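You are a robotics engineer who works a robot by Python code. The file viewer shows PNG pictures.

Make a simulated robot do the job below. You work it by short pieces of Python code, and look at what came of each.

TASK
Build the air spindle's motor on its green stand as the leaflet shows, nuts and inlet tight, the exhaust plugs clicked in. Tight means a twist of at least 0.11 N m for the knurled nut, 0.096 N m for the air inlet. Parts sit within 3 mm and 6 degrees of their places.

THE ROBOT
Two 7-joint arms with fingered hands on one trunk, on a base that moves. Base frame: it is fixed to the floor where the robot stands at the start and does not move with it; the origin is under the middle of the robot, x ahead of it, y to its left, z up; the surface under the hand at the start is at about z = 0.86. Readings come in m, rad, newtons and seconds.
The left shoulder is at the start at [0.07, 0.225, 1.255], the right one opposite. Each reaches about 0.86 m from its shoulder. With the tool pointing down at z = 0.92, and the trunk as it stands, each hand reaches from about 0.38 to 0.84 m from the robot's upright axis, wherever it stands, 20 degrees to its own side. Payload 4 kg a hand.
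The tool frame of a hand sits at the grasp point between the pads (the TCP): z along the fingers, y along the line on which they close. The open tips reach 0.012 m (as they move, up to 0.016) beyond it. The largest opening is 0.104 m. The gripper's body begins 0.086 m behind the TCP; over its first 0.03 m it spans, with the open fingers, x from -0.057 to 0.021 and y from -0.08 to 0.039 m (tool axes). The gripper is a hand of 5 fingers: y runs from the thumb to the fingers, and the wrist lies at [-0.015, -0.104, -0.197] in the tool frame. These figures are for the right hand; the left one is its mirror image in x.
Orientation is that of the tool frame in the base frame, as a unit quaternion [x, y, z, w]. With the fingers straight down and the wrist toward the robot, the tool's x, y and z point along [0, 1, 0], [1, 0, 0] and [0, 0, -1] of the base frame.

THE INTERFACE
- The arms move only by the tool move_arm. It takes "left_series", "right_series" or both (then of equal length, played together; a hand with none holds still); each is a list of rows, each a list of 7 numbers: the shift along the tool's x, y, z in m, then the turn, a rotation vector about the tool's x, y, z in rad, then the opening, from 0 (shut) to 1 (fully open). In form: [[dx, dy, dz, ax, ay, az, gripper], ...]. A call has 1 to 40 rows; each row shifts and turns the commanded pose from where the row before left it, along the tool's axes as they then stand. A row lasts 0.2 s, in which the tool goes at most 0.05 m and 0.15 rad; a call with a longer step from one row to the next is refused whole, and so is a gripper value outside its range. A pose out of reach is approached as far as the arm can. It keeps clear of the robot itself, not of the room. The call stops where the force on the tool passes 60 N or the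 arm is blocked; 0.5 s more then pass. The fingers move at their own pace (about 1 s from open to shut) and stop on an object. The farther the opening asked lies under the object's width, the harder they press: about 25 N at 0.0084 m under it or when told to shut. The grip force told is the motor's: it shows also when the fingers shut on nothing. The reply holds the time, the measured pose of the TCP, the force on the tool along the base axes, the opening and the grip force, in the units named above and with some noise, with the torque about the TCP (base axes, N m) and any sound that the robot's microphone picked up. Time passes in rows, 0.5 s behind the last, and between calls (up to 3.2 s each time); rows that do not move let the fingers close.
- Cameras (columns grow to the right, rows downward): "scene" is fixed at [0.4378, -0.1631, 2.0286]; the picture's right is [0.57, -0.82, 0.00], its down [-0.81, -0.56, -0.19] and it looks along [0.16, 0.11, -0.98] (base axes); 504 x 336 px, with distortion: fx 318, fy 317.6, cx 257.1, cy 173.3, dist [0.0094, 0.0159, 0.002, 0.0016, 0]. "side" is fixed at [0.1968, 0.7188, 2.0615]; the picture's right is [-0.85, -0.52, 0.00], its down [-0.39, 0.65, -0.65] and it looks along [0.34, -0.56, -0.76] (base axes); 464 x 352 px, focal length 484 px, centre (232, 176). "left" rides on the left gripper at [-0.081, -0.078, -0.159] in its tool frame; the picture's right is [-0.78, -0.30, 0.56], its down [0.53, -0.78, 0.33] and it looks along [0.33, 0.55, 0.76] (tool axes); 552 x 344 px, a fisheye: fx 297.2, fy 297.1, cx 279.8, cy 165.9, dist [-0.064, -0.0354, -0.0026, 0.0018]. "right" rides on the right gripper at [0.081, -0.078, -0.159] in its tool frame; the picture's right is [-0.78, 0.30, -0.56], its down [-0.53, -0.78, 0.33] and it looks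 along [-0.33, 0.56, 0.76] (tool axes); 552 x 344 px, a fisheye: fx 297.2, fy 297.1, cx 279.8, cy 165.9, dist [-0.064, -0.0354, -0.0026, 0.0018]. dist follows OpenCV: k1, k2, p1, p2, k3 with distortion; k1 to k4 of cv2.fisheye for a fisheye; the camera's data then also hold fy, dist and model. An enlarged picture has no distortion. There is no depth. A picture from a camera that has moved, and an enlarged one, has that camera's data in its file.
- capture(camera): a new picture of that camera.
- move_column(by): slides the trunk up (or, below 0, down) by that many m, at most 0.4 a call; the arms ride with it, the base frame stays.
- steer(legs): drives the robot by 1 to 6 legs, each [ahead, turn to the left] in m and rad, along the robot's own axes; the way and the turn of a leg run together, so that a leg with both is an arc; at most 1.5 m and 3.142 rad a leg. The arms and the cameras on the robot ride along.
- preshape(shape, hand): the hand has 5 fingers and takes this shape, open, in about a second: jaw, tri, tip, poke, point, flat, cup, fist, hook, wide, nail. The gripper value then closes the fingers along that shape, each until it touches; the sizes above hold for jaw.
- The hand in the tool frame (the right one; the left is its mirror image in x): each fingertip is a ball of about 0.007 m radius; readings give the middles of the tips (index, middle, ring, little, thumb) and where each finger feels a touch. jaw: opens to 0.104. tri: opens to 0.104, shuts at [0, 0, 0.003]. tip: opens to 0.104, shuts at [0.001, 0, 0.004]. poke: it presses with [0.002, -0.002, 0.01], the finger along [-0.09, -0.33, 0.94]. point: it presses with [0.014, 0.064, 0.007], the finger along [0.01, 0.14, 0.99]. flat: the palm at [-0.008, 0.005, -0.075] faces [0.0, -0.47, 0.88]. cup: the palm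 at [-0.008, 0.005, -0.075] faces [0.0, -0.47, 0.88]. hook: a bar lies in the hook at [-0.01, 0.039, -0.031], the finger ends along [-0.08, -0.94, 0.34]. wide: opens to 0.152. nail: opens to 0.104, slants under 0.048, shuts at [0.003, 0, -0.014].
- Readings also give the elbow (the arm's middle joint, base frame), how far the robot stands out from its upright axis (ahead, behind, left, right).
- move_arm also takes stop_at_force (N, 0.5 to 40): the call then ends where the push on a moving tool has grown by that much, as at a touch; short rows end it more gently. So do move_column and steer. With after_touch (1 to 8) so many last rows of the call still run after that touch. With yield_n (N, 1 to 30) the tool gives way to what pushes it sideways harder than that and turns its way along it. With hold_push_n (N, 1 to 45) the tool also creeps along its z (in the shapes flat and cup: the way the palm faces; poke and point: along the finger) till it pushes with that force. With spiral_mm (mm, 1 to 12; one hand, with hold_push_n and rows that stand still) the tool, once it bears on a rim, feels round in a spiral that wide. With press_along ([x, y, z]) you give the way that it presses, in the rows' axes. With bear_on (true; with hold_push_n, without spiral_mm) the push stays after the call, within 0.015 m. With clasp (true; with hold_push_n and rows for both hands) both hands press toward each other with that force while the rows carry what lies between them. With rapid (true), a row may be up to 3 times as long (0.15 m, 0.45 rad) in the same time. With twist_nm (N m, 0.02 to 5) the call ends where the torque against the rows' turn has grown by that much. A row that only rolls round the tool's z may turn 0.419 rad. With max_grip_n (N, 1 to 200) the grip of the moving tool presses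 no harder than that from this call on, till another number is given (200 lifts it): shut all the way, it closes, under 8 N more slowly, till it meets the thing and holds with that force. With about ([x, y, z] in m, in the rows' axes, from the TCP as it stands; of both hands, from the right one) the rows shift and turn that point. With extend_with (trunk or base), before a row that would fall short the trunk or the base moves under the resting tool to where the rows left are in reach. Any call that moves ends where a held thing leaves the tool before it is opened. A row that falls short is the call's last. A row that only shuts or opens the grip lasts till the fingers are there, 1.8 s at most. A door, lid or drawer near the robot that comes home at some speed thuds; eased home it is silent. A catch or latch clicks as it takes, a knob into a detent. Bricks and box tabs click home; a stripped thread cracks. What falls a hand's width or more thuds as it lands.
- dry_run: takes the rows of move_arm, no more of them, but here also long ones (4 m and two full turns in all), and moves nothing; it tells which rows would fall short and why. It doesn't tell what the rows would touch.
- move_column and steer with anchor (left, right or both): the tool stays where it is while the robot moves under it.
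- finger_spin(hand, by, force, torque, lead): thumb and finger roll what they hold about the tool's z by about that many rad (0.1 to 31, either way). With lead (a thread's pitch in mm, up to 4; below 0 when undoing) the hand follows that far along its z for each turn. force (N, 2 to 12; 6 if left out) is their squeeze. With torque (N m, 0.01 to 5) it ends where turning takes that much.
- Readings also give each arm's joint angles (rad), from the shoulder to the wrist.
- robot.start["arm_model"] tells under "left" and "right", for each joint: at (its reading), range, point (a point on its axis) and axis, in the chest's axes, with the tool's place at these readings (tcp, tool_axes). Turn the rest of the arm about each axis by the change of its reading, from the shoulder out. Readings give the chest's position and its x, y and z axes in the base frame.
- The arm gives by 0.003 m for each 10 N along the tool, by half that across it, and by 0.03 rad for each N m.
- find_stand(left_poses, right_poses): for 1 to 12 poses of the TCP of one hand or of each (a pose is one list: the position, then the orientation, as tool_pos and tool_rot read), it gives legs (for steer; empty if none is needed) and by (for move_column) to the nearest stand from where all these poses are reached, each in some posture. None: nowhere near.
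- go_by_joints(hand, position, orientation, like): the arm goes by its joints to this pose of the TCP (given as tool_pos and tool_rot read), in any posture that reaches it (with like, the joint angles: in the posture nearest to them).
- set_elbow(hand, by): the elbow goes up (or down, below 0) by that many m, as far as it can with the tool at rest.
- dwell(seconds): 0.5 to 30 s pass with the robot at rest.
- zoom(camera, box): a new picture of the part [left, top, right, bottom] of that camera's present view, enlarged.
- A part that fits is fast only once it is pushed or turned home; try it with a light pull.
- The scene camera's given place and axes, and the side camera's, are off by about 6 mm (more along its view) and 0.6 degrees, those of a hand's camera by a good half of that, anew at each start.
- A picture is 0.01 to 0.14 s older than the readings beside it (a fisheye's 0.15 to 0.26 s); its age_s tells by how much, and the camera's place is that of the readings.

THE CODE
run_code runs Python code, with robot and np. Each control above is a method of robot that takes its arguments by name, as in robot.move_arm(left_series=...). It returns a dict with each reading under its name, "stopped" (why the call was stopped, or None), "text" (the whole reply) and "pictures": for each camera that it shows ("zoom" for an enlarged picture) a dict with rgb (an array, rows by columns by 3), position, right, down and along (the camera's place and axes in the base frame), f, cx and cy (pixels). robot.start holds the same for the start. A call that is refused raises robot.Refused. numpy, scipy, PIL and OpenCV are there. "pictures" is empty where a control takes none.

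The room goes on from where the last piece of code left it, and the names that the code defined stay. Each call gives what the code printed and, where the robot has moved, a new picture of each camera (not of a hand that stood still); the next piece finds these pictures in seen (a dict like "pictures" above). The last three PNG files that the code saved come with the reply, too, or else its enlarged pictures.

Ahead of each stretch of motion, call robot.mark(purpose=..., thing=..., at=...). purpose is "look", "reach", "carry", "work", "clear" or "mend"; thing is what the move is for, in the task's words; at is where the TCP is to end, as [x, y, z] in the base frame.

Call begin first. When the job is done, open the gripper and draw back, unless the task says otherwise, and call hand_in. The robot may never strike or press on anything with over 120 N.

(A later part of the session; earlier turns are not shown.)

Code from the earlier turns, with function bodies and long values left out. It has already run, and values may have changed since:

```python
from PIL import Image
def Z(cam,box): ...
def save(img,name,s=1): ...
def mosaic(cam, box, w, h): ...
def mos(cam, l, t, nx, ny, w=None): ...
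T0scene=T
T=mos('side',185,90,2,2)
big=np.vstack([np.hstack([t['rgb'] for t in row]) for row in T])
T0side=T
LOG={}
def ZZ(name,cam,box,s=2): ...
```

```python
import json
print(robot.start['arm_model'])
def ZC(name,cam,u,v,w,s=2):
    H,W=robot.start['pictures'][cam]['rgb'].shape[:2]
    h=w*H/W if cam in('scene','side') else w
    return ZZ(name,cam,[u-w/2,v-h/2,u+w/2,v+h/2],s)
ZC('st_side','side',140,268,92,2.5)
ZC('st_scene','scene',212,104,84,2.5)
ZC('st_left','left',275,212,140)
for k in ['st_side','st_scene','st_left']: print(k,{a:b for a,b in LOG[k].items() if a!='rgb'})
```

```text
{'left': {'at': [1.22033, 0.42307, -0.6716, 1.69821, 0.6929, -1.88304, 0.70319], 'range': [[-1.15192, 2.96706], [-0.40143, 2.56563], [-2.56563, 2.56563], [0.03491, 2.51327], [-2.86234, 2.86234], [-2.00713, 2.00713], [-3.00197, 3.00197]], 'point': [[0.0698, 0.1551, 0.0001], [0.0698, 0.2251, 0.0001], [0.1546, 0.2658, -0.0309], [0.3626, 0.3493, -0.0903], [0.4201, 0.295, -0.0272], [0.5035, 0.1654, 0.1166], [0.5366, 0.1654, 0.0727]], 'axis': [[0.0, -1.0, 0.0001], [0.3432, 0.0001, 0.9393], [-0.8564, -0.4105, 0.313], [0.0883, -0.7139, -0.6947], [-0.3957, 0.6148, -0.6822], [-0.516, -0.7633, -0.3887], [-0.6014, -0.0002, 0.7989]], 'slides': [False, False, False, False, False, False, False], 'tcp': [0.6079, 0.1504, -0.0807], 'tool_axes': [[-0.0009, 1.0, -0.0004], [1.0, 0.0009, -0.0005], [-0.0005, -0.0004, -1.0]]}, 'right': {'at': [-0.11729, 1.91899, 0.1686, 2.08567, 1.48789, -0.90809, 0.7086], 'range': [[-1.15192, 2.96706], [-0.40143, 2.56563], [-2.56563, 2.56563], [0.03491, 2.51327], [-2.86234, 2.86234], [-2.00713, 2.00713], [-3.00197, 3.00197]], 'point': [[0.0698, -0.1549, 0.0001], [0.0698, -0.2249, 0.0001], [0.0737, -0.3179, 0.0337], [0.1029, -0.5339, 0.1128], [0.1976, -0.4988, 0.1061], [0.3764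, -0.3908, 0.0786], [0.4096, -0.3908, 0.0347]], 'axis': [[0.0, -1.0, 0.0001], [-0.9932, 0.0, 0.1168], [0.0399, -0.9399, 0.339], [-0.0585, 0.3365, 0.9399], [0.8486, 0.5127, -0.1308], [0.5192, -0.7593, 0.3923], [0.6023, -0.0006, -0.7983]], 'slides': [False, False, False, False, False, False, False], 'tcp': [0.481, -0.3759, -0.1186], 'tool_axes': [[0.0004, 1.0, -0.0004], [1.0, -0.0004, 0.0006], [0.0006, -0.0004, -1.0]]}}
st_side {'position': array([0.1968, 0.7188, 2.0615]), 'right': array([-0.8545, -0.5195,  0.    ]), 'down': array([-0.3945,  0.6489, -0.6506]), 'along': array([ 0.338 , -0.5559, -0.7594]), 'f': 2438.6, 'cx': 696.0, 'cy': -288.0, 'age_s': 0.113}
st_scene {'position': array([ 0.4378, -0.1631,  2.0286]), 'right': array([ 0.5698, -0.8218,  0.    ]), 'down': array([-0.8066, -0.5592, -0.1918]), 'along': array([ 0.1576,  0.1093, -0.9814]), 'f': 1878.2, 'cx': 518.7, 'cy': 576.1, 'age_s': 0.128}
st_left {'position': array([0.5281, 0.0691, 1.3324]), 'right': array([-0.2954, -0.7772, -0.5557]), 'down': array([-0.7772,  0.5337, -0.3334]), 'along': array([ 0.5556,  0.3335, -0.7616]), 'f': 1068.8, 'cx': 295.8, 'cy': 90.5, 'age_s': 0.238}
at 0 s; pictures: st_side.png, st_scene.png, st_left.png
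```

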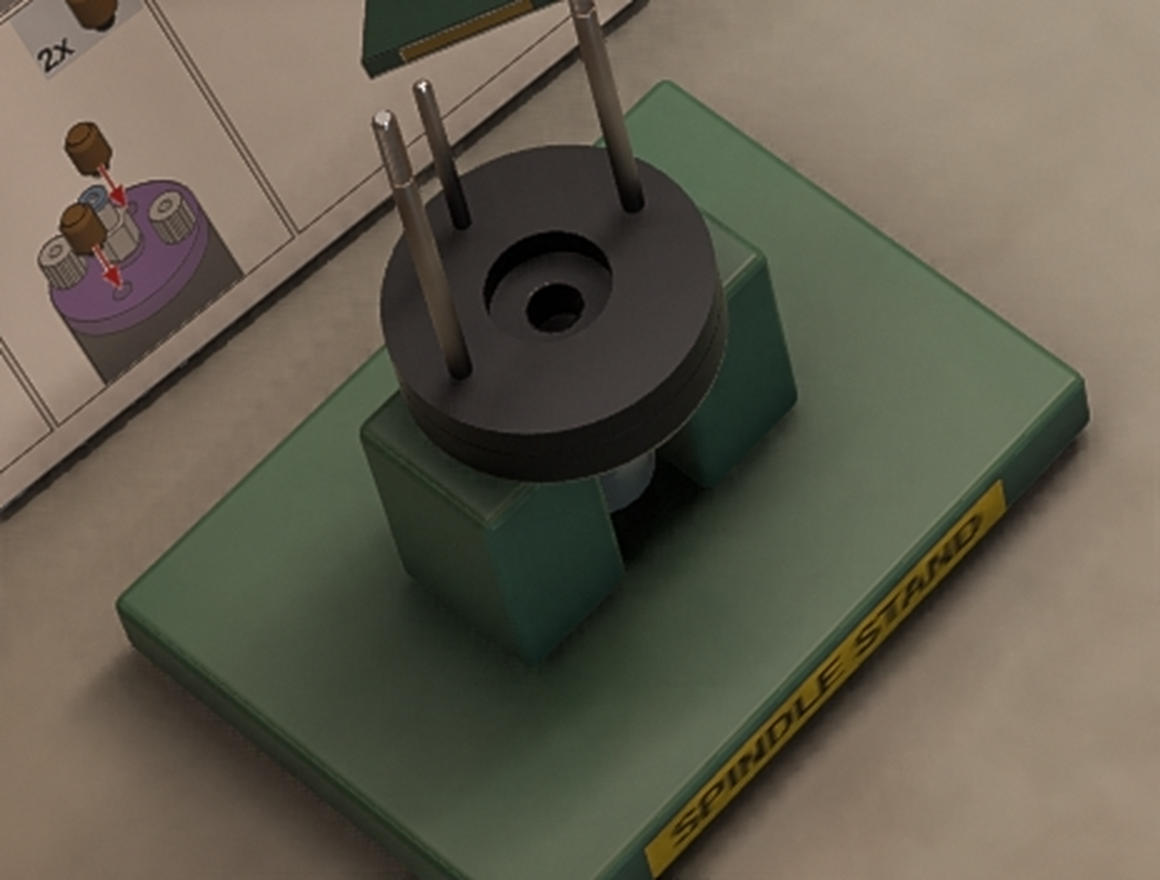

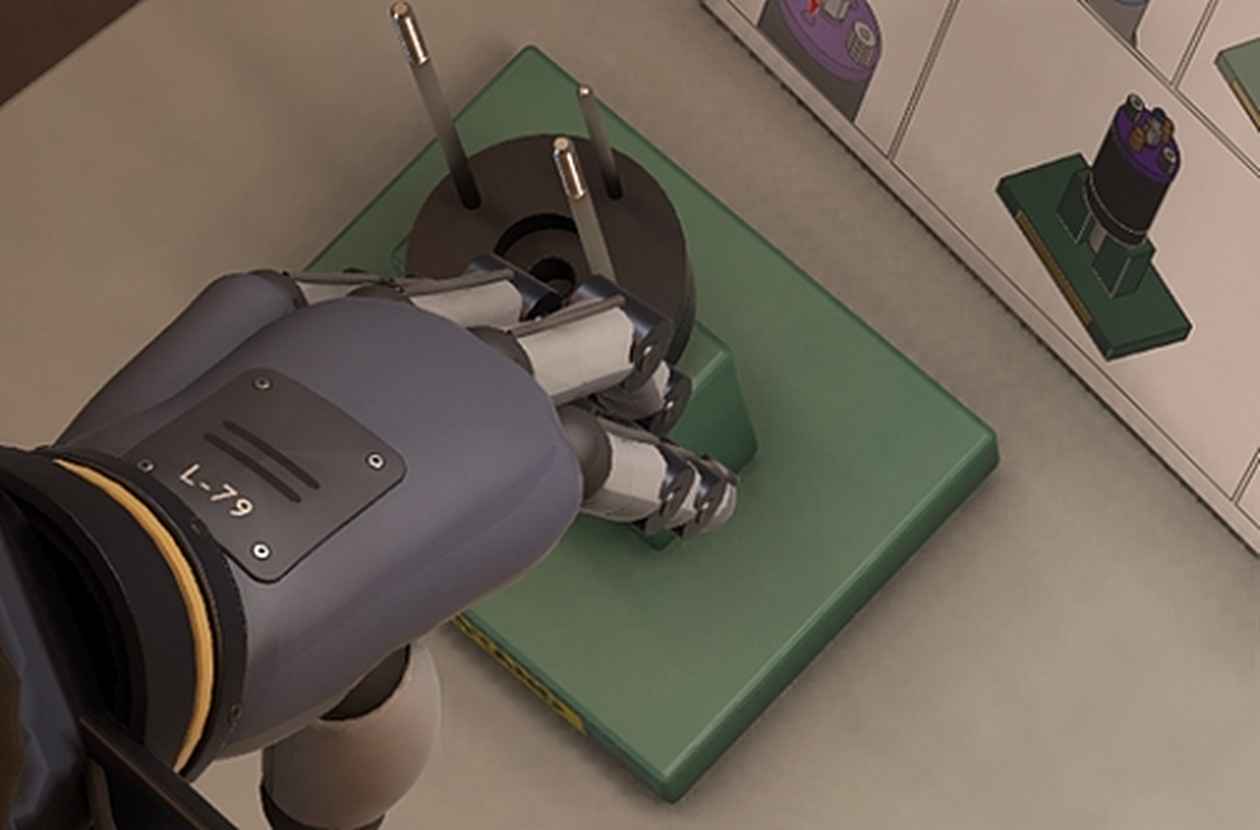

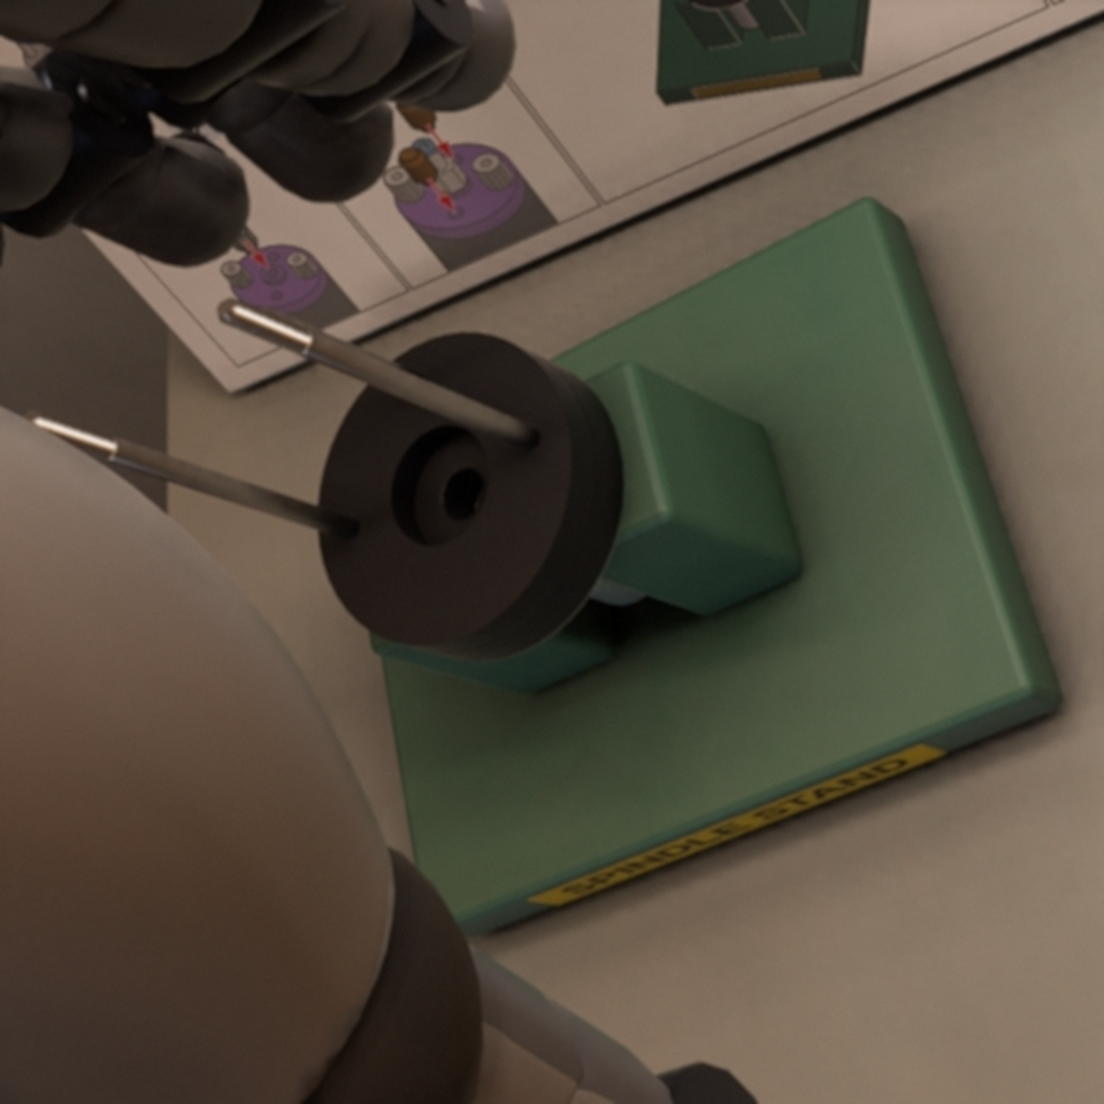

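```python
lib = r'''
import numpy as np, cv2
from PIL import Image, ImageDraw
from scipy.spatial.transform import Rotation as Rot
from scipy.optimize import least_squares
from scipy.ndimage import map_coordinates, gaussian_filter
np.set_printoptions(precision=4,suppress=True,linewidth=160)
def nomR(p):
    M=np.array([p['right'],p['down'],p['along']],float).T
    U,_,Vt=np.linalg.svd(M); return U@Vt
def pose(p,cal=None):
    cal=CAL if cal is None else cal
    c=cal[p['cam']]; R=nomR(p)
    return np.array(p['position'])+R@c[:3], R@Rot.from_rotvec(c[3:6]).as_matrix()
def proj(p,P,cal=None):
    t,R=pose(p,cal); Q=(np.atleast_2d(P)-t)@R
    x=Q[:,0]/Q[:,2]; y=Q[:,1]/Q[:,2]
    m=p.get('model')
    if m=='fisheye':
        r=np.hypot(x,y)+1e-12; th=np.arctan(r); k=p['dist']
        td=th*(1+k[0]*th**2+k[1]*th**4+k[2]*th**6+k[3]*th**8); x,y=x*td/r,y*td/r
    elif m=='radial':
        k1,k2,p1,p2,k3=p['dist']; r2=x*x+y*y; g=1+k1*r2+k2*r2**2+k3*r2**3
        x,y=x*g+2*p1*x*y+p2*(r2+2*x*x), y*g+p1*(r2+2*y*y)+2*p2*x*y
    o=np.c_[p['f']*x+p['cx'],p.get('fy',p['f'])*y+p['cy']]
    return o[0] if np.ndim(P)==1 else o
def ray(p,u,v):
    t,R=pose(p)
    if p.get('model')=='fisheye':
        K=np.array([[p['f'],0,p['cx']],[0,p['fy'],p['cy']],[0,0,1.]])
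        x,y=cv2.fisheye.undistortPoints(np.array([[[u,v]]],float),K,np.array(p['dist'],float))[0,0]
    else: x,y=(u-p['cx'])/p['f'],(v-p['cy'])/p['f']
    d=R@np.array([x,y,1.]); return t,d/np.linalg.norm(d)
def onz(p,u,v,z):
    t,d=ray(p,u,v); return t+d*(z-t[2])/d[2]
def tri(obs):
    A=np.zeros((3,3));b=np.zeros(3);L=[]
    for p,u,v in obs:
        t,d=ray(p,u,v); M=np.eye(3)-np.outer(d,d); A+=M;b+=M@t;L.append((t,M))
    X=np.linalg.solve(A,b); return X,np.array([np.linalg.norm(M@(X-t))*1e3 for t,M in L])
def circ(C,r,n=(0,0,1),N=72,a0=0,a1=2*np.pi):
    n=np.array(n,float);n/=np.linalg.norm(n)
    a=np.array([1.,0,0]);a=a-n*(a@n);a/=np.linalg.norm(a);b=np.cross(n,a)
    th=np.linspace(a0,a1,N,endpoint=False)
    return np.array(C)+r*(np.outer(np.cos(th),a)+np.outer(np.sin(th),b))
def view(p,s=2,curves=(),pts=(),crop=None,gam=1.0,grid=0):
    a=np.asarray(p['rgb']).astype(float)
    if gam!=1: a=255*(a/255)**gam
    im=Image.fromarray(a.clip(0,255).astype(np.uint8)); ox=oy=0
    if crop is not None: crop=[int(c) for c in crop]; im=im.crop(crop); ox,oy=crop[:2]
    im=im.resize((int(im.width*s),int(im.height*s)),Image.BICUBIC); d=ImageDraw.Draw(im)
    cols=['#00ff00','#00ffff','#ffff00','#ff00ff','#ff8000','#ffffff']
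    for i,c in enumerate(curves):
        q=(proj(p,np.array(c))-[ox,oy])*s-0.5
        for x,y in q: d.ellipse([x-.8,y-.8,x+.8,y+.8],fill=cols[i%6])
    for i,P in enumerate(pts):
        x,y=(proj(p,np.array(P))-[ox,oy])*s-0.5
        for dx,dy in((1,0),(-1,0),(0,1),(0,-1)): d.line([x+3*dx,y+3*dy,x+9*dx,y+9*dy],fill=cols[i%6])
    return im
def sheet(ims,name,ncol=None):
    ncol=ncol or len(ims); w=max(i.width for i in ims);h=max(i.height for i in ims)
    S=Image.new('RGB',(w*ncol,h*((len(ims)+ncol-1)//ncol)))
    for k,i in enumerate(ims): S.paste(i,((k%ncol)*w,(k//ncol)*h))
    S.save(name)
'''
open('lib.py','w').write(lib); exec(lib)
CAL={c:np.zeros(6) for c in['scene','side','left','right']}
CUR={}
for c,p in robot.start['pictures'].items(): p=dict(p);p['cam']=c;CUR[c]=p
ST=robot.start
for k,c in dict(r0a='right',r0b='right',r0c='right',st_side='side',st_scene='scene',st_left='left').items(): LOG[k]['cam']=c
for row in T0scene:
    for t in row:t['cam']='scene'
for row in T0side:
    for t in row:t['cam']='side'
def ms(T,s,u,v):
    H,W=T[0][0]['rgb'].shape[:2];u/=s;v/=s
    return T[int(v//H)][int(u//W)],u%W,v%H
S=lambda u,v:ms(T0scene,1.4,u,v); D=lambda u,v:ms(T0side,1.5,u,v)
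G=lambda n,u,v,s=2:(LOG[n],u/s,v/s)
F={
'blue1':[S(756,405.5),G('r0b',286,341)],
'blue2':[S(834,398),G('r0b',388,353),D(380,406)],
'blue3':[S(768.5,484),G('r0b',313.5,440)],
'yel_c':[S(1090,918),G('r0b',774,1019),D(935,215)],
'cyl1':[S(1110,645),G('r0b',770,653),D(653,154)],
'brg1':[S(589.5,812.5),G('r0b',103,880),D(895.5,599)],
'brg2':[S(934,602),G('r0b',545,615),D(612,322)],
'inlet':[S(981,967),G('r0b',696,1050),D(1017,246)],
'purp':[S(540,272),G('r0a',897,619)],
'nutA':[S(278,426),G('r0a',635,667)],
'nutB':[S(671.5,621),G('r0b',214,596)],
'spacer':[S(364.5,590.5),G('r0c',226,178)],
'rotor':[S(487,517),G('r0a',866,700)],
'plug1':[S(809,1015),G('r0c',828,661),D(1092,396)],
'plug2':[G('r0c',933,765),D(1186,327)],
'vane1':[S(339,709),G('r0c',190,281),D(822,776)],
'vane5':[S(566,968),G('r0c',556,627),D(1094,568)],
'bc1':[S(26,508),G('r0a',280,693)],
'bc2':[S(1331,849),D(827,52)],
'studL':[G('st_side',384,118,2.5),G('st_scene',401,8,2.5)],
'studR':[G('st_left',225,310),G('st_scene',562,145,2.5)],
'pin':[G('st_side',422,85,2.5),G('st_scene',585,91,2.5)],
'studLb':[G('st_side',461,371,2.5),G('st_scene',472,202,2.5),G('st_left',351,527)],
'studRb':[G('st_side',634,205,2.5),G('st_left',531,438)],
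'pinb':[G('st_side',462,223,2.5),G('st_scene',615,193,2.5)],
}
for k,o in F.items(): print(k,*tri(o))
```

```text
blue1 [ 0.7918 -0.2687  0.8961] [1.9255 1.9255]
blue2 [ 0.825  -0.2941  0.8844] [7.4363 2.2361 6.2603]
blue3 [ 0.7655 -0.2909  0.8974] [2.0705 2.0705]
yel_c [ 0.6941 -0.5016  0.8848] [7.5663 3.7298 4.4783]
cyl1 [ 0.7898 -0.4411  0.9174] [7.5735 3.3922 5.5925]
brg1 [ 0.6126 -0.3089  0.884 ] [6.3179 2.2245 4.2783]
brg2 [ 0.7707 -0.3764  0.8892] [6.8322 2.5517 5.2456]
inlet [ 0.6433 -0.4627  0.9232] [6.8267 3.2188 4.0576]
purp [ 0.7913 -0.1639  0.8984] [1.0259 1.0259]
nutA [ 0.6682 -0.1089  0.9005] [0.6922 0.6922]
nutB [ 0.6916 -0.2926  0.9066] [1.5767 1.5767]
spacer [ 0.6295 -0.1796  0.9012] [0.4959 0.4959]
rotor [ 0.6701 -0.2023  0.9732] [0.1285 0.1285]
plug1 [ 0.5888 -0.4184  0.9089] [6.8003 3.1831 3.7524]
plug2 [ 0.5768 -0.467   0.9107] [0.0898 0.0898]
vane1 [ 0.5855 -0.1959  0.9127] [6.695  2.6425 4.5073]
vane5 [ 0.5483 -0.3317  0.9161] [5.0943 2.5212 2.9669]
bc1 [ 0.5801 -0.0381  0.8825] [2.5656 2.5656]
bc2 [ 0.7815 -0.5792  0.8739] [6.0796 6.0796]
studL [0.7548 0.3009 1.0522] [4.8843 4.8843]
studR [0.7295 0.2402 1.0881] [6.6205 6.6205]
pin [0.7765 0.273  1.0097] [5.3252 5.3252]
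studLb [0.7494 0.3042 0.9699] [ 4.5752 10.6478  7.5777]
studRb [0.7432 0.2597 0.9759] [1.4178 1.4178]
pinb [0.7763 0.2733 0.9574] [5.5472 5.5472]
at 0 s; pictures: none, as the robot has not moved
```

```python
lib2=r'''
PRI={'scene':np.r_[.005,.005,.009,[np.radians(.5)]*3],'side':np.r_[.005,.005,.009,[np.radians(.5)]*3],
     'left':np.r_[.003,.003,.004,[np.radians(.3)]*3],'right':np.r_[.003,.003,.004,[np.radians(.3)]*3]}
CAMS=['scene','side','left','right']
def bundle(F,cons=(),known={},sig=0.6,verbose=True,pn=(0.0002,0.0004)):
    names=list(F); X0=[known[k][0] if k in known else tri(F[k])[0] for k in names]
    # per-pose noise of hand cameras
    keys=[]
    for k in names:
        for o in F[k]:
            p=o[0]
            if p['cam'] in('left','right'):
                kk=(p['cam'],)+tuple(np.round(p['position'],4))
                if kk not in keys: keys.append(kk)
    def kidx(p): return keys.index((p['cam'],)+tuple(np.round(p['position'],4)))
    O=[(i,o[0],o[1],o[2],o[3] if len(o)>3 else sig,kidx(o[0]) if o[0]['cam'] in('left','right') else -1,nomR(o[0])) for i,k in enumerate(names) for o in F[k]]
    oi=np.array([o[0] for o in O]); oc=np.array([CAMS.index(o[1]['cam']) for o in O]); ok=np.array([o[5] for o in O])
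    oR=np.array([o[6] for o in O]); ot=np.array([o[1]['position'] for o in O]); of=np.array([o[1]['f'] for o in O])
    ouv=np.array([[o[2]-o[1]['cx'],o[3]-o[1]['cy']] for o in O]); osg=np.array([o[4] for o in O])
    n=len(names); nk=len(keys)
    def rep(x):
        c=x[:24].reshape(4,6); X=x[24:24+3*n].reshape(n,3); e=np.vstack([x[24+3*n:].reshape(nk,6),np.zeros(6)])
        cc=c[oc]+e[ok]
        Q=np.einsum('nji,nj->ni',oR,X[oi]-ot)-cc[:,:3]
        Q=Rot.from_rotvec(cc[:,3:]).inv().apply(Q)
        return (of[:,None]*Q[:,:2]/Q[:,2:]-ouv)
    def res(x):
        X=dict(zip(names,x[24:24+3*n].reshape(n,3)))
        r=[(rep(x)/osg[:,None]).ravel(),x[:24]/np.concatenate([PRI[c] for c in CAMS]),(x[24+3*n:].reshape(nk,6)/np.r_[[pn[0]]*3,[pn[1]]*3]).ravel()]
        for k,(P,s) in known.items():
            if k in X: r.append((X[k]-P)/s)
        for f in cons: r.append(np.atleast_1d(f(X)))
        return np.concatenate(r)
    x0=np.r_[np.concatenate([CAL[c] for c in CAMS]),np.ravel(X0),np.zeros(6*nk)]
    s=least_squares(res,x0,x_scale=1e-3,loss='soft_l1',f_scale=2.5)
    x=s.x; cov=np.linalg.pinv(s.jac.T@s.jac); sd=np.sqrt(np.diag(cov))
    X=dict(zip(names,x[24:24+3*n].reshape(n,3))); rr=rep(x)
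    cal={c:x[6*i:6*i+6] for i,c in enumerate(CAMS)}
    if verbose:
        for i,c in enumerate(CAMS): print(c,np.round(cal[c][:3]*1e3,1),np.round(np.degrees(cal[c][3:]),2),'sd',np.round(sd[6*i:6*i+3]*1e3,1),np.round(np.degrees(sd[6*i+3:6*i+6]),2))
        if verbose>1:
          for i,k in enumerate(names): print(k,X[k],'sd',np.round(sd[24+3*i:27+3*i]*1e3,1),'res',np.round(np.linalg.norm(rr[oi==i],axis=1),1))
        print('rms',np.sqrt((rr**2).mean()),[(names[oi[j]],O[j][1]['cam'],round(float(np.linalg.norm(rr[j])),1)) for j in np.argsort(-np.linalg.norm(rr/osg[:,None],axis=1))[:5]])
    return cal,X
def ZP(cam,P,w=None,size=None):
    # zoom centred on 3D point; size = metres to cover
    p=CUR[cam]; H,W=p['rgb'].shape[:2]; u,v=proj(p,np.array(P,float))
    if w is None:
        w=W/6
        if size: w=max(w,size*p['f']/np.linalg.norm(np.array(P)-p['position']))
    h=w*H/W if cam in('scene','side') else w
    u=min(max(u,w/2),W-w/2); v=min(max(v,h/2),H-h/2)
    q=dict(robot.zoom(camera=cam,box=[float(u-w/2),float(v-h/2),float(u+w/2),float(v+h/2)])['pictures']['zoom']); q['cam']=cam
    return q
def around(p,P,half,out=500,**kw):
    # crop of given half size (m) around P, scaled to out px
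    u,v=proj(p,np.array(P,float)); t,R=pose(p); h=half*p['f']/((np.array(P)-t)@R[:,2]); h=int(round(h))
    c=[int(u)-h,int(v)-h,int(u)+h,int(v)+h]
    im=view(p,out/(2*h),crop=c,**kw); im.info['map']=(p,c[0],c[1],out/(2*h)); return im
def unmap(im,x,y):
    p,ox,oy,s=im.info['map']; return (p,ox+x/s,oy+y/s)
'''
open('lib2.py','w').write(lib2); exec(lib2)
CONS=[lambda X:(X['studL']-X['studLb'])[:2]/.0003,lambda X:(X['studR']-X['studRb'])[:2]/.0003,lambda X:(X['pin']-X['pinb'])[:2]/.0003,
 lambda X:np.array([X['studL'][2]-X['studR'][2],X['studLb'][2]-X['studRb'][2],X['pinb'][2]-X['studRb'][2],X['bc1'][2]-X['bc2'][2],X['vane1'][2]-X['vane5'][2],X['plug1'][2]-X['plug2'][2],X['nutA'][2]-X['nutB'][2],X['blue1'][2]-X['blue2'][2],X['blue3'][2]-X['blue2'][2]])/.0003]
cal,X=bundle(F,CONS,verbose=2)
CAL.update(cal)
```

```text
scene [-1.6 -1.4 -9.3] [ 0.48 -0.05 -0.53] sd [3.2 3.6 4.6] [0.18 0.16 0.18]
side [ 1.6 -0.2 -0.8] [-0.14 -0.12 -0.26] sd [3.8 3.5 7. ] [0.13 0.16 0.19]
left [ 3.6 -1.5  5.6] [0.04 0.14 0.01] sd [2.7 2.3 3.7] [0.21 0.24 0.24]
right [-0.7 -1.  -6.4] [-0.09  0.2   0.04] sd [2.4 2.5 3.6] [0.2  0.15 0.18]
blue1 [ 0.8095 -0.2642  0.8797] sd [4.2 2.9 5.2] res [0.1 0.1]
blue2 [ 0.833  -0.2909  0.8797] sd [4.3 3.1 5.2] res [0.4 0.  0.4]
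blue3 [ 0.783  -0.2875  0.8797] sd [4.1 3.  5.2] res [0. 0.]
yel_c [ 0.703  -0.5042  0.8755] sd [4.  4.  5.3] res [0.1 0.2 0.1]
cyl1 [ 0.7992 -0.4412  0.9107] sd [4.3 3.6 5.1] res [0.5 0.3 0.2]
brg1 [ 0.6181 -0.3067  0.8779] sd [3.4 2.9 5. ] res [0.2 0.4 0.3]
brg2 [ 0.7791 -0.3752  0.8828] sd [4.1 3.3 5.2] res [0.6 0.2 0.4]
inlet [ 0.6511 -0.4647  0.9145] sd [3.7 3.7 4.9] res [0.2 0.2 0.2]
purp [ 0.8074 -0.1558  0.8841] sd [4.1 2.7 5.5] res [0.1 0.2]
nutA [ 0.6797 -0.0992  0.886 ] sd [3.4 2.5 5.2] res [0.3 0.3]
nutB [ 0.7076 -0.2896  0.886 ] sd [3.7 2.9 5.2] res [0.2 0.2]
spacer [ 0.6414 -0.1718  0.8823] sd [3.4 2.6 5.2] res [0.7 0.6]
rotor [ 0.6825 -0.1956  0.9603] sd [3.5 2.6 4.8] res [0.2 0.3]
plug1 [ 0.5952 -0.4195  0.9003] sd [3.5 3.4 5. ] res [0.2 0.2 0.1]
plug2 [ 0.581  -0.4725  0.9003] sd [3.5 3.7 5. ] res [0.1 0.1]
vane1 [ 0.5894 -0.1917  0.9097] sd [3.1 2.5 4.7] res [2.  0.9 0.9]
vane5 [ 0.5528 -0.3303  0.9097] sd [3.2 3.  4.8] res [2.3 0.9 0.8]
bc1 [ 0.5874 -0.0272  0.8694] sd [3.1 2.5 5.4] res [0.6 0.7]
bc2 [ 0.7908 -0.5768  0.8694] sd [4.6 4.5 5.4] res [0.3 0.4]
studL [0.7529 0.309  1.0609] sd [3.5 3.5 4. ] res [0.4 0.4]
studR [0.7473 0.2591 1.061 ] sd [3.5 3.2 4. ] res [0.2 0.2]
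pin [0.7751 0.2814 1.018 ] sd [3.6 3.4 4.3] res [0.2 0.1]
studLb [0.7529 0.3091 0.9655] sd [3.5 3.5 4.6] res [0.  0.2 0.2]
studRb [0.7473 0.2591 0.9654] sd [3.5 3.2 4.6] res [0.3 0.4]
pinb [0.7751 0.2815 0.9655] sd [3.6 3.4 4.6] res [0.2 0.4]
rms 0.38170919873458886 [('vane5', 'scene', 2.3), ('vane1', 'scene', 2.0), ('vane1', 'right', 0.9), ('vane1', 'side', 0.9), ('vane5', 'right', 0.9)]
at 0 s; pictures: none, as the robot has not moved
```

```python
import time
p=ZZ('w1','scene',[60,40,400,336],2.2); p['cam']='scene'
q=ZZ('w2','side',[130,100,464,352],2.2); q['cam']='side'
```

```text
at 0 s; pictures: w1.png, w2.png
```

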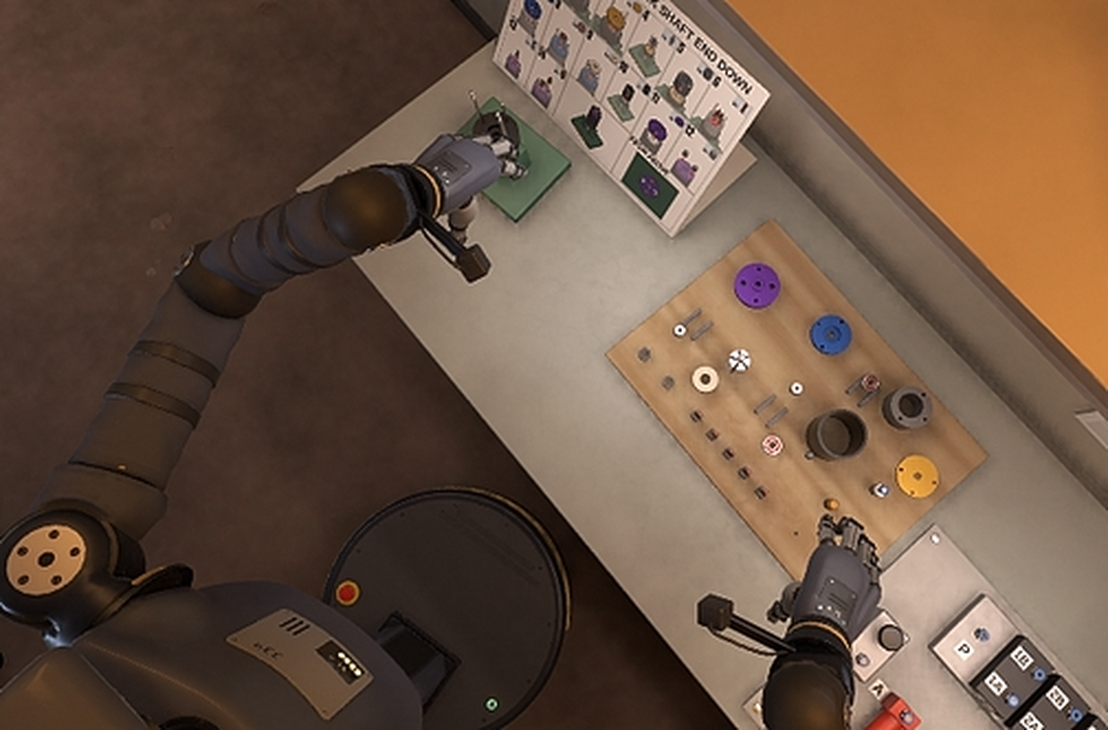

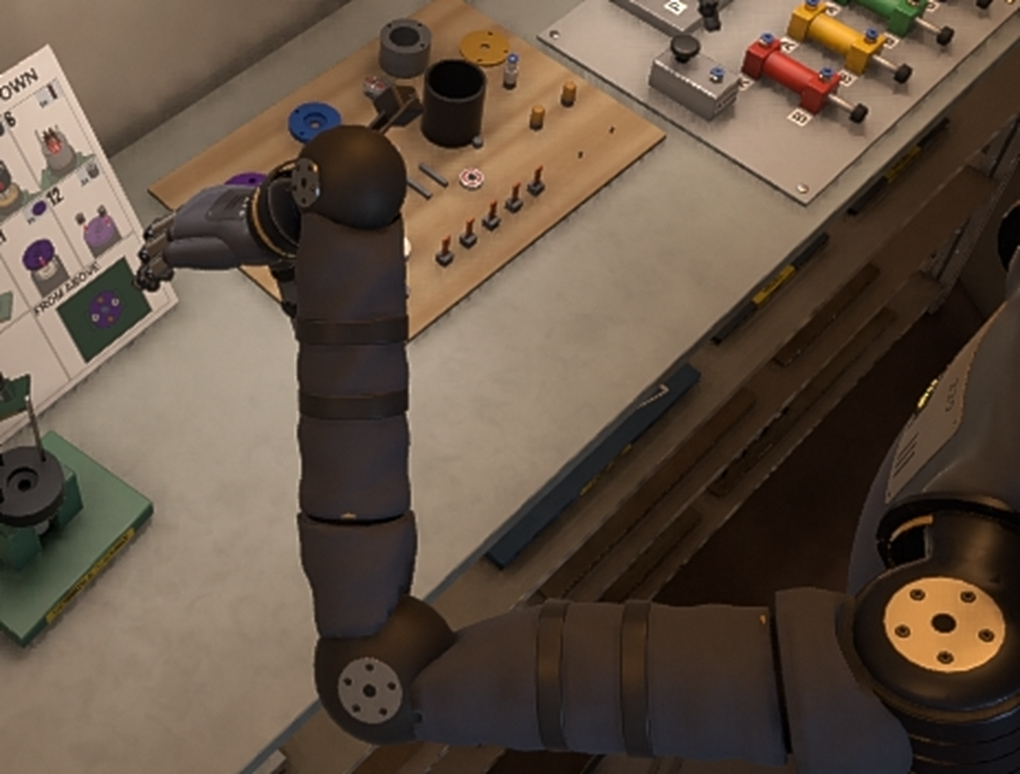

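```python
for uv in[(298,190),(360,265),(560,515),(738,728)]: print('edge scene',onz(p,uv[0]/2.2,uv[1]/2.2,0.862))
for uv in[(240,770),(430,590),(700,345),(930,130)]: print('edge side',onz(q,uv[0]/2.2,uv[1]/2.2,0.862))
for uv in[(490,60),(672,238),(756,160)]: print('leaf bottom',onz(p,uv[0]/2.2,uv[1]/2.2,0.862))
sc=CUR['scene'];sd=CUR['side']
print('leaf top R',tri([(p,771/2.2,92/2.2),(q,47/2.2,46/2.2)]))
print('leaf bot R',tri([(p,672/2.2,238/2.2),(q,178/2.2,300/2.2)]))
# shelf edge: line in both views
def plane(p,a,b):
    t,d1=ray(p,*a);_,d2=ray(p,*b);n=np.cross(d1,d2);n/=np.linalg.norm(n);return n,n@t
n1,c1=plane(sc,(270,15),(480,222)); n2,c2=plane(sd,(5,95),(190,2))
for y in(-.4,0,.3): print('shelf',y,np.linalg.solve([[n1[0],n1[2]],[n2[0],n2[2]]],[c1-n1[1]*y,c2-n2[1]*y]))
# base rim
for uv in[(470,488),(545,540),(570,610),(370,520),(330,590)]: print('base',onz(p,uv[0]/2.2,uv[1]/2.2,0.25),onz(p,uv[0]/2.2,uv[1]/2.2,0.15))
for uv in [(490,560),(700,375),(715,340),(828,240)]: print('drawer',onz(q,uv[0]/2.2,uv[1]/2.2,0.80))
lib3=r'''
AM=robot.start['arm_model']
def fk(h,q,full=False):
    m=AM[h]; R=np.eye(3); t=np.zeros(3); pts=[];axs=[]
    for i in range(7):
        a=np.array(m['axis'][i]);a/=np.linalg.norm(a);p0=np.array(m['point'][i])
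        pts.append(R@p0+t);axs.append(R@a)
        Ri=Rot.from_rotvec(a*(q[i]-m['at'][i])).as_matrix()
        t=R@(p0-Ri@p0)+t; R=R@Ri
    P=R@np.array(m['tcp'])+t; Rt=R@np.array(m['tool_axes']).T
    return (P,Rt,np.array(pts),np.array(axs)) if full else (P,Rt)
def Rdown(yaw):
    # fingers down, tool y along azimuth yaw (deg)
    a=np.radians(yaw); y=np.array([np.cos(a),np.sin(a),0]); z=np.array([0,0,-1.]); return np.array([np.cross(y,z),y,z]).T
def ik(h,P,R,q0,it=80):
    rg=np.array(AM[h]['range']); q=np.array(q0,float); mid=rg.mean(1); w=rg[:,1]-rg[:,0]
    for k in range(it):
        p,r,pts,ax=fk(h,q,True)
        e=np.r_[P-p,0.3*Rot.from_matrix(R@r.T).as_rotvec()]
        J=np.vstack([np.cross(ax,p-pts).T,0.3*ax.T])
        Ji=J.T@np.linalg.inv(J@J.T+1e-4*np.eye(6))
        g=-((q-mid)/(w/2))**5*0.3 if k<it-15 else 0*q
        dq=Ji@e+(np.eye(7)-Ji@J)@g
        dq*=min(1,0.4/(np.abs(dq).max()+1e-9))
        q=np.clip(q+dq,rg[:,0]+.02,rg[:,1]-.02)
        if k>25 and np.abs(dq).max()<1e-3: break
    p,r=fk(h,q); err=np.linalg.norm(P-p)+0.1*np.linalg.norm(Rot.from_matrix(R@r.T).as_rotvec())
    return q,err,min((q-rg[:,0]).min(),(rg[:,1]-q).min())
def tochest(P,R,base):
    x,y,hd,z=base; Rb=Rot.from_euler('z',hd).as_matrix()
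    return Rb.T@(np.array(P)-[x,y,z]),Rb.T@R
'''
open('lib3.py','w').write(lib3); exec(lib3)
print(fk('right',AM['right']['at']))
```

```text
edge scene [0.5219 0.5245 0.862 ]
edge scene [0.4826 0.3664 0.862 ]
edge scene [ 0.3566 -0.1106  0.862 ]
edge scene [ 0.2669 -0.4814  0.862 ]
edge side [0.4799 0.3639 0.862 ]
edge side [0.4247 0.1417 0.862 ]
edge side [ 0.3225 -0.2367  0.862 ]
edge side [ 0.2141 -0.6587  0.862 ]
leaf bottom [0.8781 0.4129 0.862 ]
leaf bottom [ 0.7988 -0.0046  0.862 ]
leaf bottom [ 0.9838 -0.0403  0.862 ]
leaf top R (array([ 0.9479, -0.033 ,  1.1248]), array([1.3167, 1.3167]))
leaf bot R (array([ 0.7978, -0.0051,  0.868 ]), array([0.8735, 0.8735]))
shelf -0.4 [0.6692 1.5303]
shelf 0 [0.7634 1.5298]
shelf 0.3 [0.8341 1.5294]
base [0.2464 0.1148 0.25  ] [0.2358 0.1303 0.15  ]
base [ 0.2526 -0.0884  0.25  ] [ 0.2423 -0.0843  0.15  ]
base [ 0.1657 -0.2197  0.25  ] [ 0.1505 -0.2229  0.15  ]
base [0.0635 0.2532 0.25  ] [0.0426 0.2765 0.15  ]
base [-0.1022  0.231   0.25  ] [-0.1323  0.253   0.15  ]
drawer [0.4031 0.055  0.8   ]
drawer [ 0.3145 -0.2497  0.8   ]
drawer [ 0.318  -0.3005  0.8   ]
drawer [ 0.262  -0.4982  0.8   ]
(array([ 0.481 , -0.3759, -0.1186]), array([[ 0.0004,  1.    ,  0.0006],
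       [ 1.    , -0.0004, -0.0004],
       [-0.0004,  0.0006, -1.    ]]))
at 0 s; pictures: none, as the robot has not moved
```

```python
for uv in[(935,310),(950,285)]: print('leg foot',onz(q,uv[0]/2.2,uv[1]/2.2,0.0), onz(q,uv[0]/2.2,uv[1]/2.2,0.0)[:2]@[.9668,-.2554])
pts_={'stand':[.750,.284,.97],'standH':[.750,.284,1.12],'yel':[.703,-.504,.875],'cyl':[.785,-.435,.90],'blue':[.808,-.289,.877],'purp':[.807,-.156,.877],'vane5':[.553,-.33,.905],'brg1':[.618,-.307,.875]}
def yawrange(h,P,base,step=15):
    ok=[]
    y0=15 if h=='right' else 0
    Pc,Rc=tochest(P,Rdown(y0),base)
    qs,e,m=ik(h,Pc,Rc,AM[h]['at'])
    for sg in(1,-1):
        qq=qs.copy()
        for y in range(y0 if sg>0 else y0-step,sg*200,sg*step):
            Pc,Rc=tochest(P,Rdown(y),base); qq,e,m=ik(h,Pc,Rc,qq,50)
            if e<0.002: ok.append(y)
            elif ok and ((sg>0 and y>max(ok)) or (sg<0 and y<min(ok))): break
    return (min(ok),max(ok)) if ok else None
nrm=np.array([.9668,-.2554]);tan=np.array([.2554,.9668])
t0=time.time()
for s in(0.05,0.13,0.2):
  for hd in(10,25,40):
    xy=0.075*nrm+s*tan; base=(xy[0],xy[1],np.radians(hd),1.255)
    print(s,hd,{k:yawrange('right',P,base) for k,P in pts_.items()})
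print(time.time()-t0)
```

```text
leg foot [ 0.0905 -1.2112  0.    ] 0.3967903453741085
leg foot [ 0.084  -1.2812  0.    ] 0.4084263568600724
0.05 10 {'stand': None, 'standH': None, 'yel': (-120, 45), 'cyl': None, 'blue': None, 'purp': None, 'vane5': (-120, 135), 'brg1': (-120, 195)}
0.05 25 {'stand': None, 'standH': None, 'yel': (-150, 15), 'cyl': (-120, 45), 'blue': (-120, 75), 'purp': None, 'vane5': (-120, 195), 'brg1': (-120, 195)}
0.05 40 {'stand': None, 'standH': (30, 75), 'yel': (-150, 45), 'cyl': (-135, 45), 'blue': (-135, 90), 'purp': (-150, 120), 'vane5': (-105, 195), 'brg1': (-120, 195)}
0.13 10 {'stand': None, 'standH': None, 'yel': (-120, 15), 'cyl': None, 'blue': None, 'purp': None, 'vane5': (-135, 195), 'brg1': (-135, 180)}
0.13 25 {'stand': None, 'standH': None, 'yel': (-135, 30), 'cyl': (-120, 30), 'blue': (-120, 60), 'purp': (-15, 30), 'vane5': (-135, 195), 'brg1': (-135, 195)}
0.13 40 {'stand': (15, 60), 'standH': (0, 105), 'yel': (-120, 15), 'cyl': (-120, 15), 'blue': (-135, 75), 'purp': (-165, 120), 'vane5': (-45, 195), 'brg1': (-30, 195)}
0.2 10 {'stand': None, 'standH': None, 'yel': None, 'cyl': None, 'blue': None, 'purp': None, 'vane5': (-150, 195), 'brg1': (-150, 195)}
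0.2 25 {'stand': None, 'standH': (30, 90), 'yel': (-120, 0), 'cyl': (-105, 0), 'blue': (-120, 45), 'purp': (-150, 90), 'vane5': (-60, 195), 'brg1': (-30, 195)}
0.2 40 {'stand': (-30, 90), 'standH': (-45, 150), 'yel': (-105, -15), 'cyl': (-105, 0), 'blue': (-135, 45), 'purp': (-165, 105), 'vane5': (-195, 195), 'brg1': (-60, 195)}
48.930166244506836
at 0 s; pictures: none, as the robot has not moved
```

```python
lib4=r'''
def edges(p,curve,rng=3.0,pol=0,closed=True,sm=0.8):
    # edge points along image normals of a projected 3D curve. pol=+1: brighter outside
    if '_g' not in p: p['_g']=gaussian_filter(np.asarray(p['rgb']).astype(float),(sm,sm,0))
    g=p['_g']; q=proj(p,curve)
    tn=np.roll(q,-1,0)-np.roll(q,1,0) if closed else np.gradient(q,axis=0)
    tn/=np.linalg.norm(tn,axis=1)[:,None]+1e-9
    nn=np.c_[tn[:,1],-tn[:,0]]
    if closed and ((q-q.mean(0))*nn).sum()<0: nn=-nn
    s=np.arange(-rng-.5,rng+.51,.25)
    xy=q[:,None,:]+s[None,:,None]*nn[:,None,:]-0.5
    v=np.stack([map_coordinates(g[...,c],[xy[...,1],xy[...,0]],order=1,mode='nearest') for c in range(3)],-1)
    d=v[:,4:]-v[:,:-4]; ss=s[2:-2]
    m=np.linalg.norm(d,axis=2)
    if pol: m=m*(np.sign(d.sum(2))==pol)
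    k=m.argmax(1); mx=m.max(1); off=np.zeros(len(q))
    for i in range(len(q)):
        a,b=max(0,k[i]-5),min(len(ss),k[i]+6); w=np.clip(m[i,a:b]-0.6*mx[i],0,None); off[i]=(w@ss[a:b])/(w.sum()+1e-9)
    H,W=g.shape[:2]
    ok=(k>0)&(k<len(ss)-1)&(mx>4)&(q[:,0]>3)&(q[:,0]<W-3)&(q[:,1]>3)&(q[:,1]<H-3)
    return q+off[:,None]*nn,nn,ok,mx
def fitcurves(pics,model,x0,free=None,rngs=(5,3,2,1.5),pol=0,mask=None,prior=None):
    # model(x)-> list of closed 3D curves ; mask(pic index,curve index,pts3d,uv)->bool array
    x=np.array(x0,float); free=list(range(len(x))) if free is None else free
    for rg in rngs:
        cs=model(x); E=[]
        for i,p in enumerate(pics):
            for j,c in enumerate(cs):
                e,nn,ok,mx=edges(p,c,rg,pol[j] if isinstance(pol,(list,tuple)) else pol)
                if mask is not None: ok=ok&mask(i,j,c,e)
                E.append((p,j,e,nn,ok))
        def res(y):
            xx=x.copy();xx[free]=y;cs=model(xx)
            r=np.concatenate([(((proj(p,cs[j])-e)*nn).sum(1))[ok] for p,j,e,nn,ok in E])
            return r if prior is None else np.r_[r,prior(xx)]
        s=least_squares(res,x[free],loss='cauchy',f_scale=max(.35,rg/5),x_scale=1e-3); x[free]=s.x
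    r=res(s.x); return x,(round(float(np.median(np.abs(r))),2),int((np.abs(r)<.7).sum()),len(r))
def fitc(pics,C,r,free=(0,1,2,3),**kw):
    return fitcurves(pics,lambda x:[circ(x[:3],x[3])],np.r_[C,r],list(free),**kw)
'''
open('lib4.py','w').write(lib4); exec(lib4)
P0=dict(brg1=X['brg1'],brg2=X['brg2'],yel=X['yel_c'],cyl=np.array([.778,-.428,.9107]),blue=(X['blue2']+X['blue3'])/2,purp=X['purp'],nutA=X['nutA'],nutB=X['nutB'],spacer=X['spacer'],rotor=X['rotor']-[0,0,.035],inlet=X['inlet']-[0,0,.02],plug1=X['plug1'],plug2=X['plug2'],
 sleeve=onz(*S(838,776),0.945),base=(X['studLb']+X['studRb'])/2)
for i in range(5): P0['v%d'%i]=X['vane1']+(X['vane5']-X['vane1'])*i/4-[0,0,.015]
PIC0={}
for k,P in P0.items():
    PIC0[k]={}
    for c in ['scene','side','right','left']:
        H,W=CUR[c]['rgb'].shape[:2];u,v=proj(CUR[c],P)
        if 10<u<W-10 and 10<v<H-10 and (c!='right' or k!='base'): PIC0[k][c]=ZP(c,P,size=0.12)
print({k:list(v) for k,v in PIC0.items()}); print(P0['sleeve'])
ims=[around(PIC0[k][c],P0[k],h,400) for k,h in[('brg1',.02),('brg2',.025),('rotor',.055)] for c in('scene','right','side' if k!='rotor' else 'left')]
sheet(ims,'a.png',3)
```

```text
{'brg1': ['scene', 'side', 'right'], 'brg2': ['scene', 'side', 'right', 'left'], 'yel': ['scene', 'side', 'right'], 'cyl': ['scene', 'side', 'right', 'left'], 'blue': ['scene', 'side', 'right', 'left'], 'purp': ['scene', 'side', 'right', 'left'], 'nutA': ['scene', 'side', 'right', 'left'], 'nutB': ['scene', 'side', 'right', 'left'], 'spacer': ['scene', 'side', 'right', 'left'], 'rotor': ['scene', 'side', 'right', 'left'], 'inlet': ['scene', 'side', 'right'], 'plug1': ['scene', 'side', 'right'], 'plug2': ['scene', 'side', 'right'], 'sleeve': ['scene', 'side', 'right'], 'base': ['scene', 'side', 'left'], 'v0': ['scene', 'side',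 'right'], 'v1': ['scene', 'side', 'right'], 'v2': ['scene', 'side', 'right'], 'v3': ['scene', 'side', 'right'], 'v4': ['scene', 'side', 'right']}
[ 0.6766 -0.3692  0.945 ]
at 0 s; pictures: a.png
```

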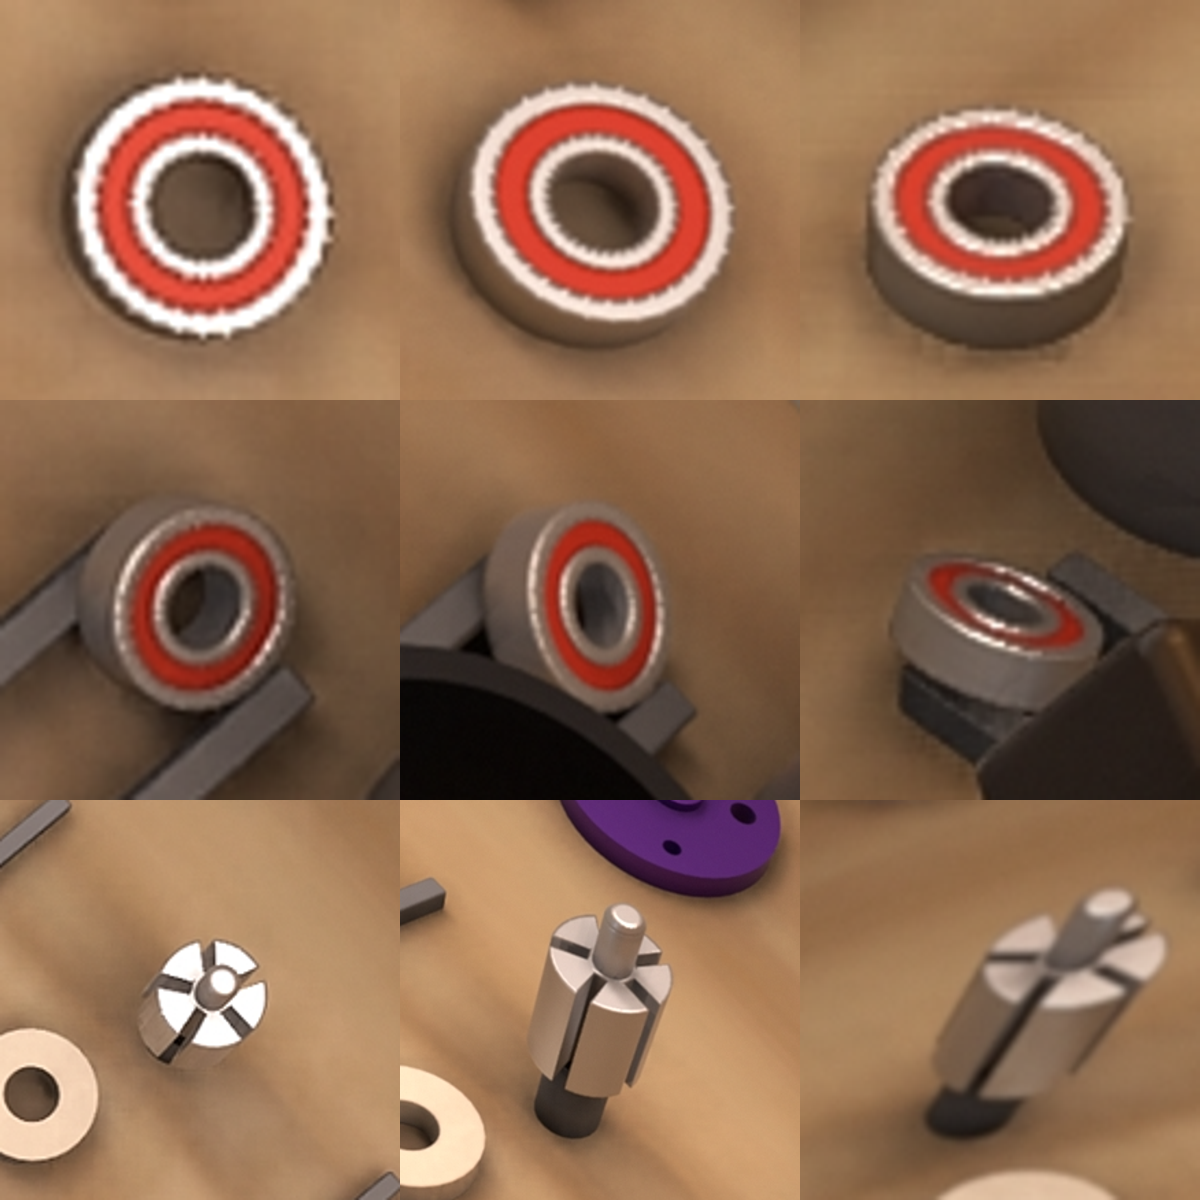

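```python
def pl(k,cs=('scene','right','side')): return [PIC0[k][c] for c in cs if c in PIC0[k]]
M={}
def rep(n,r): print(n,np.round(r[0]*1e3,2),r[1]); M[n]=r[0]; return r[0]
rep('brg1o',fitc(pl('brg1'),P0['brg1'],.0125,rngs=(3,2,1.5)))
rep('brg1red',fitc(pl('brg1'),P0['brg1'],.0103,rngs=(2,1.5)))
rep('brg1i',fitc(pl('brg1'),P0['brg1'],.005,rngs=(2,1.5)))
rep('yel',fitc(pl('yel'),P0['yel'],.031))
rep('yelh',fitc(pl('yel'),P0['yel'],.0055,rngs=(3,2,1.5)))
rep('blue',fitc(pl('blue'),P0['blue'],.030))
rep('bluep',fitc(pl('blue'),P0['blue'],.0125,rngs=(3,2,1.5)))
rep('purp',fitc(pl('purp',('scene','right','left')),P0['purp']-[0,0,.004],.034))
rep('spacer',fitc(pl('spacer',('scene','right','left')),P0['spacer'],.0185))
rep('spacerh',fitc(pl('spacer',('scene','right','left')),P0['spacer'],.0075))
cc=tri([S(1085,686),D(701,183)])[0];print(cc)
rep('cyl',fitc(pl('cyl'),cc,.031))
rep('cylb',fitc(pl('cyl'),tri([S(1067,681),D(697,186)])[0],.018))
cc=tri([S(838,776),D(846,314)])[0];print(cc)
rep('slv',fitc(pl('sleeve'),cc,.0345,rngs=(3,2,1.5)))
rep('slvi',fitc(pl('sleeve'),cc,.031,rngs=(3,2,1.5)))
rep('base',fitc(pl('base',('side','left')),P0['base'],.0345))
rep('pocket',fitc(pl('base',('side','left','scene')),P0['base'],.013,rngs=(3,2,1.5)))
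rep('nutA',fitc(pl('nutA',('scene','right','left')),P0['nutA'],.0075,rngs=(3,2,1.5)))
rep('nutB',fitc(pl('nutB',('scene','right')),P0['nutB'],.0075,rngs=(3,2,1.5)))
cv=lambda *n:[circ(M[k][:3],M[k][3]) for k in n]
ims=[around(PIC0[k][c],M[n[0]][:3]-[0,0,dz],h,400,curves=cv(*n),gam=.7) for k,c,h,dz,n in[('brg1','side',.02,0,['brg1o','brg1i']),('yel','side',.04,0,['yel','yelh']),('blue','right',.04,0,['blue','bluep']),('purp','right',.045,0,['purp']),('spacer','right',.025,0,['spacer','spacerh']),('cyl','side',.05,.02,['cyl','cylb']),('sleeve','side',.06,.035,['slv','slvi']),('base','side',.045,0,['base','pocket']),('base','left',.045,0,['base','pocket'])]]
sheet(ims,'a.png',3)
```

```text
brg1o [ 618.14 -306.88  877.49   12.59] (0.22, 214, 216)
brg1red [ 618.14 -306.88  877.58   10.78] (0.19, 213, 216)
brg1i [ 618.08 -306.85  877.81    5.51] (0.19, 207, 216)
yel [ 703.11 -504.34  875.03   29.98] (0.2, 210, 210)
yelh [ 703.09 -504.31  875.16    5.43] (0.15, 216, 216)
blue [ 807.92 -289.08  879.64   29.92] (0.15, 198, 199)
bluep [ 807.91 -289.07  879.68   13.29] (0.1, 204, 214)
purp [ 807.45 -155.67  879.6    34.44] (0.23, 150, 158)
spacer [ 641.47 -171.91  881.94   18.99] (0.15, 151, 158)
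spacerh [ 641.45 -171.94  882.05    7.87] (0.18, 148, 150)
[ 0.7793 -0.4437  0.903 ]
cyl [ 778.53 -443.93  903.04   30.15] (0.08, 82, 92)
cylb [ 775.36 -434.27  910.51   17.86] (0.15, 216, 216)
[ 0.6775 -0.3697  0.942 ]
slv [ 677.24 -369.46  943.18   34.4 ] (0.29, 197, 206)
slvi [ 677.2  -369.45  943.21   30.47] (0.27, 209, 210)
base [749.7  284.01 965.56  34.81] (0.18, 92, 114)
pocket [749.97 284.21 965.35  13.43] (0.32, 135, 159)
nutA [679.56 -99.46 885.87   7.36] (0.2, 165, 171)
nutB [ 707.29 -289.86  885.89    7.34] (0.17, 144, 144)
at 0 s; pictures: a.png
```

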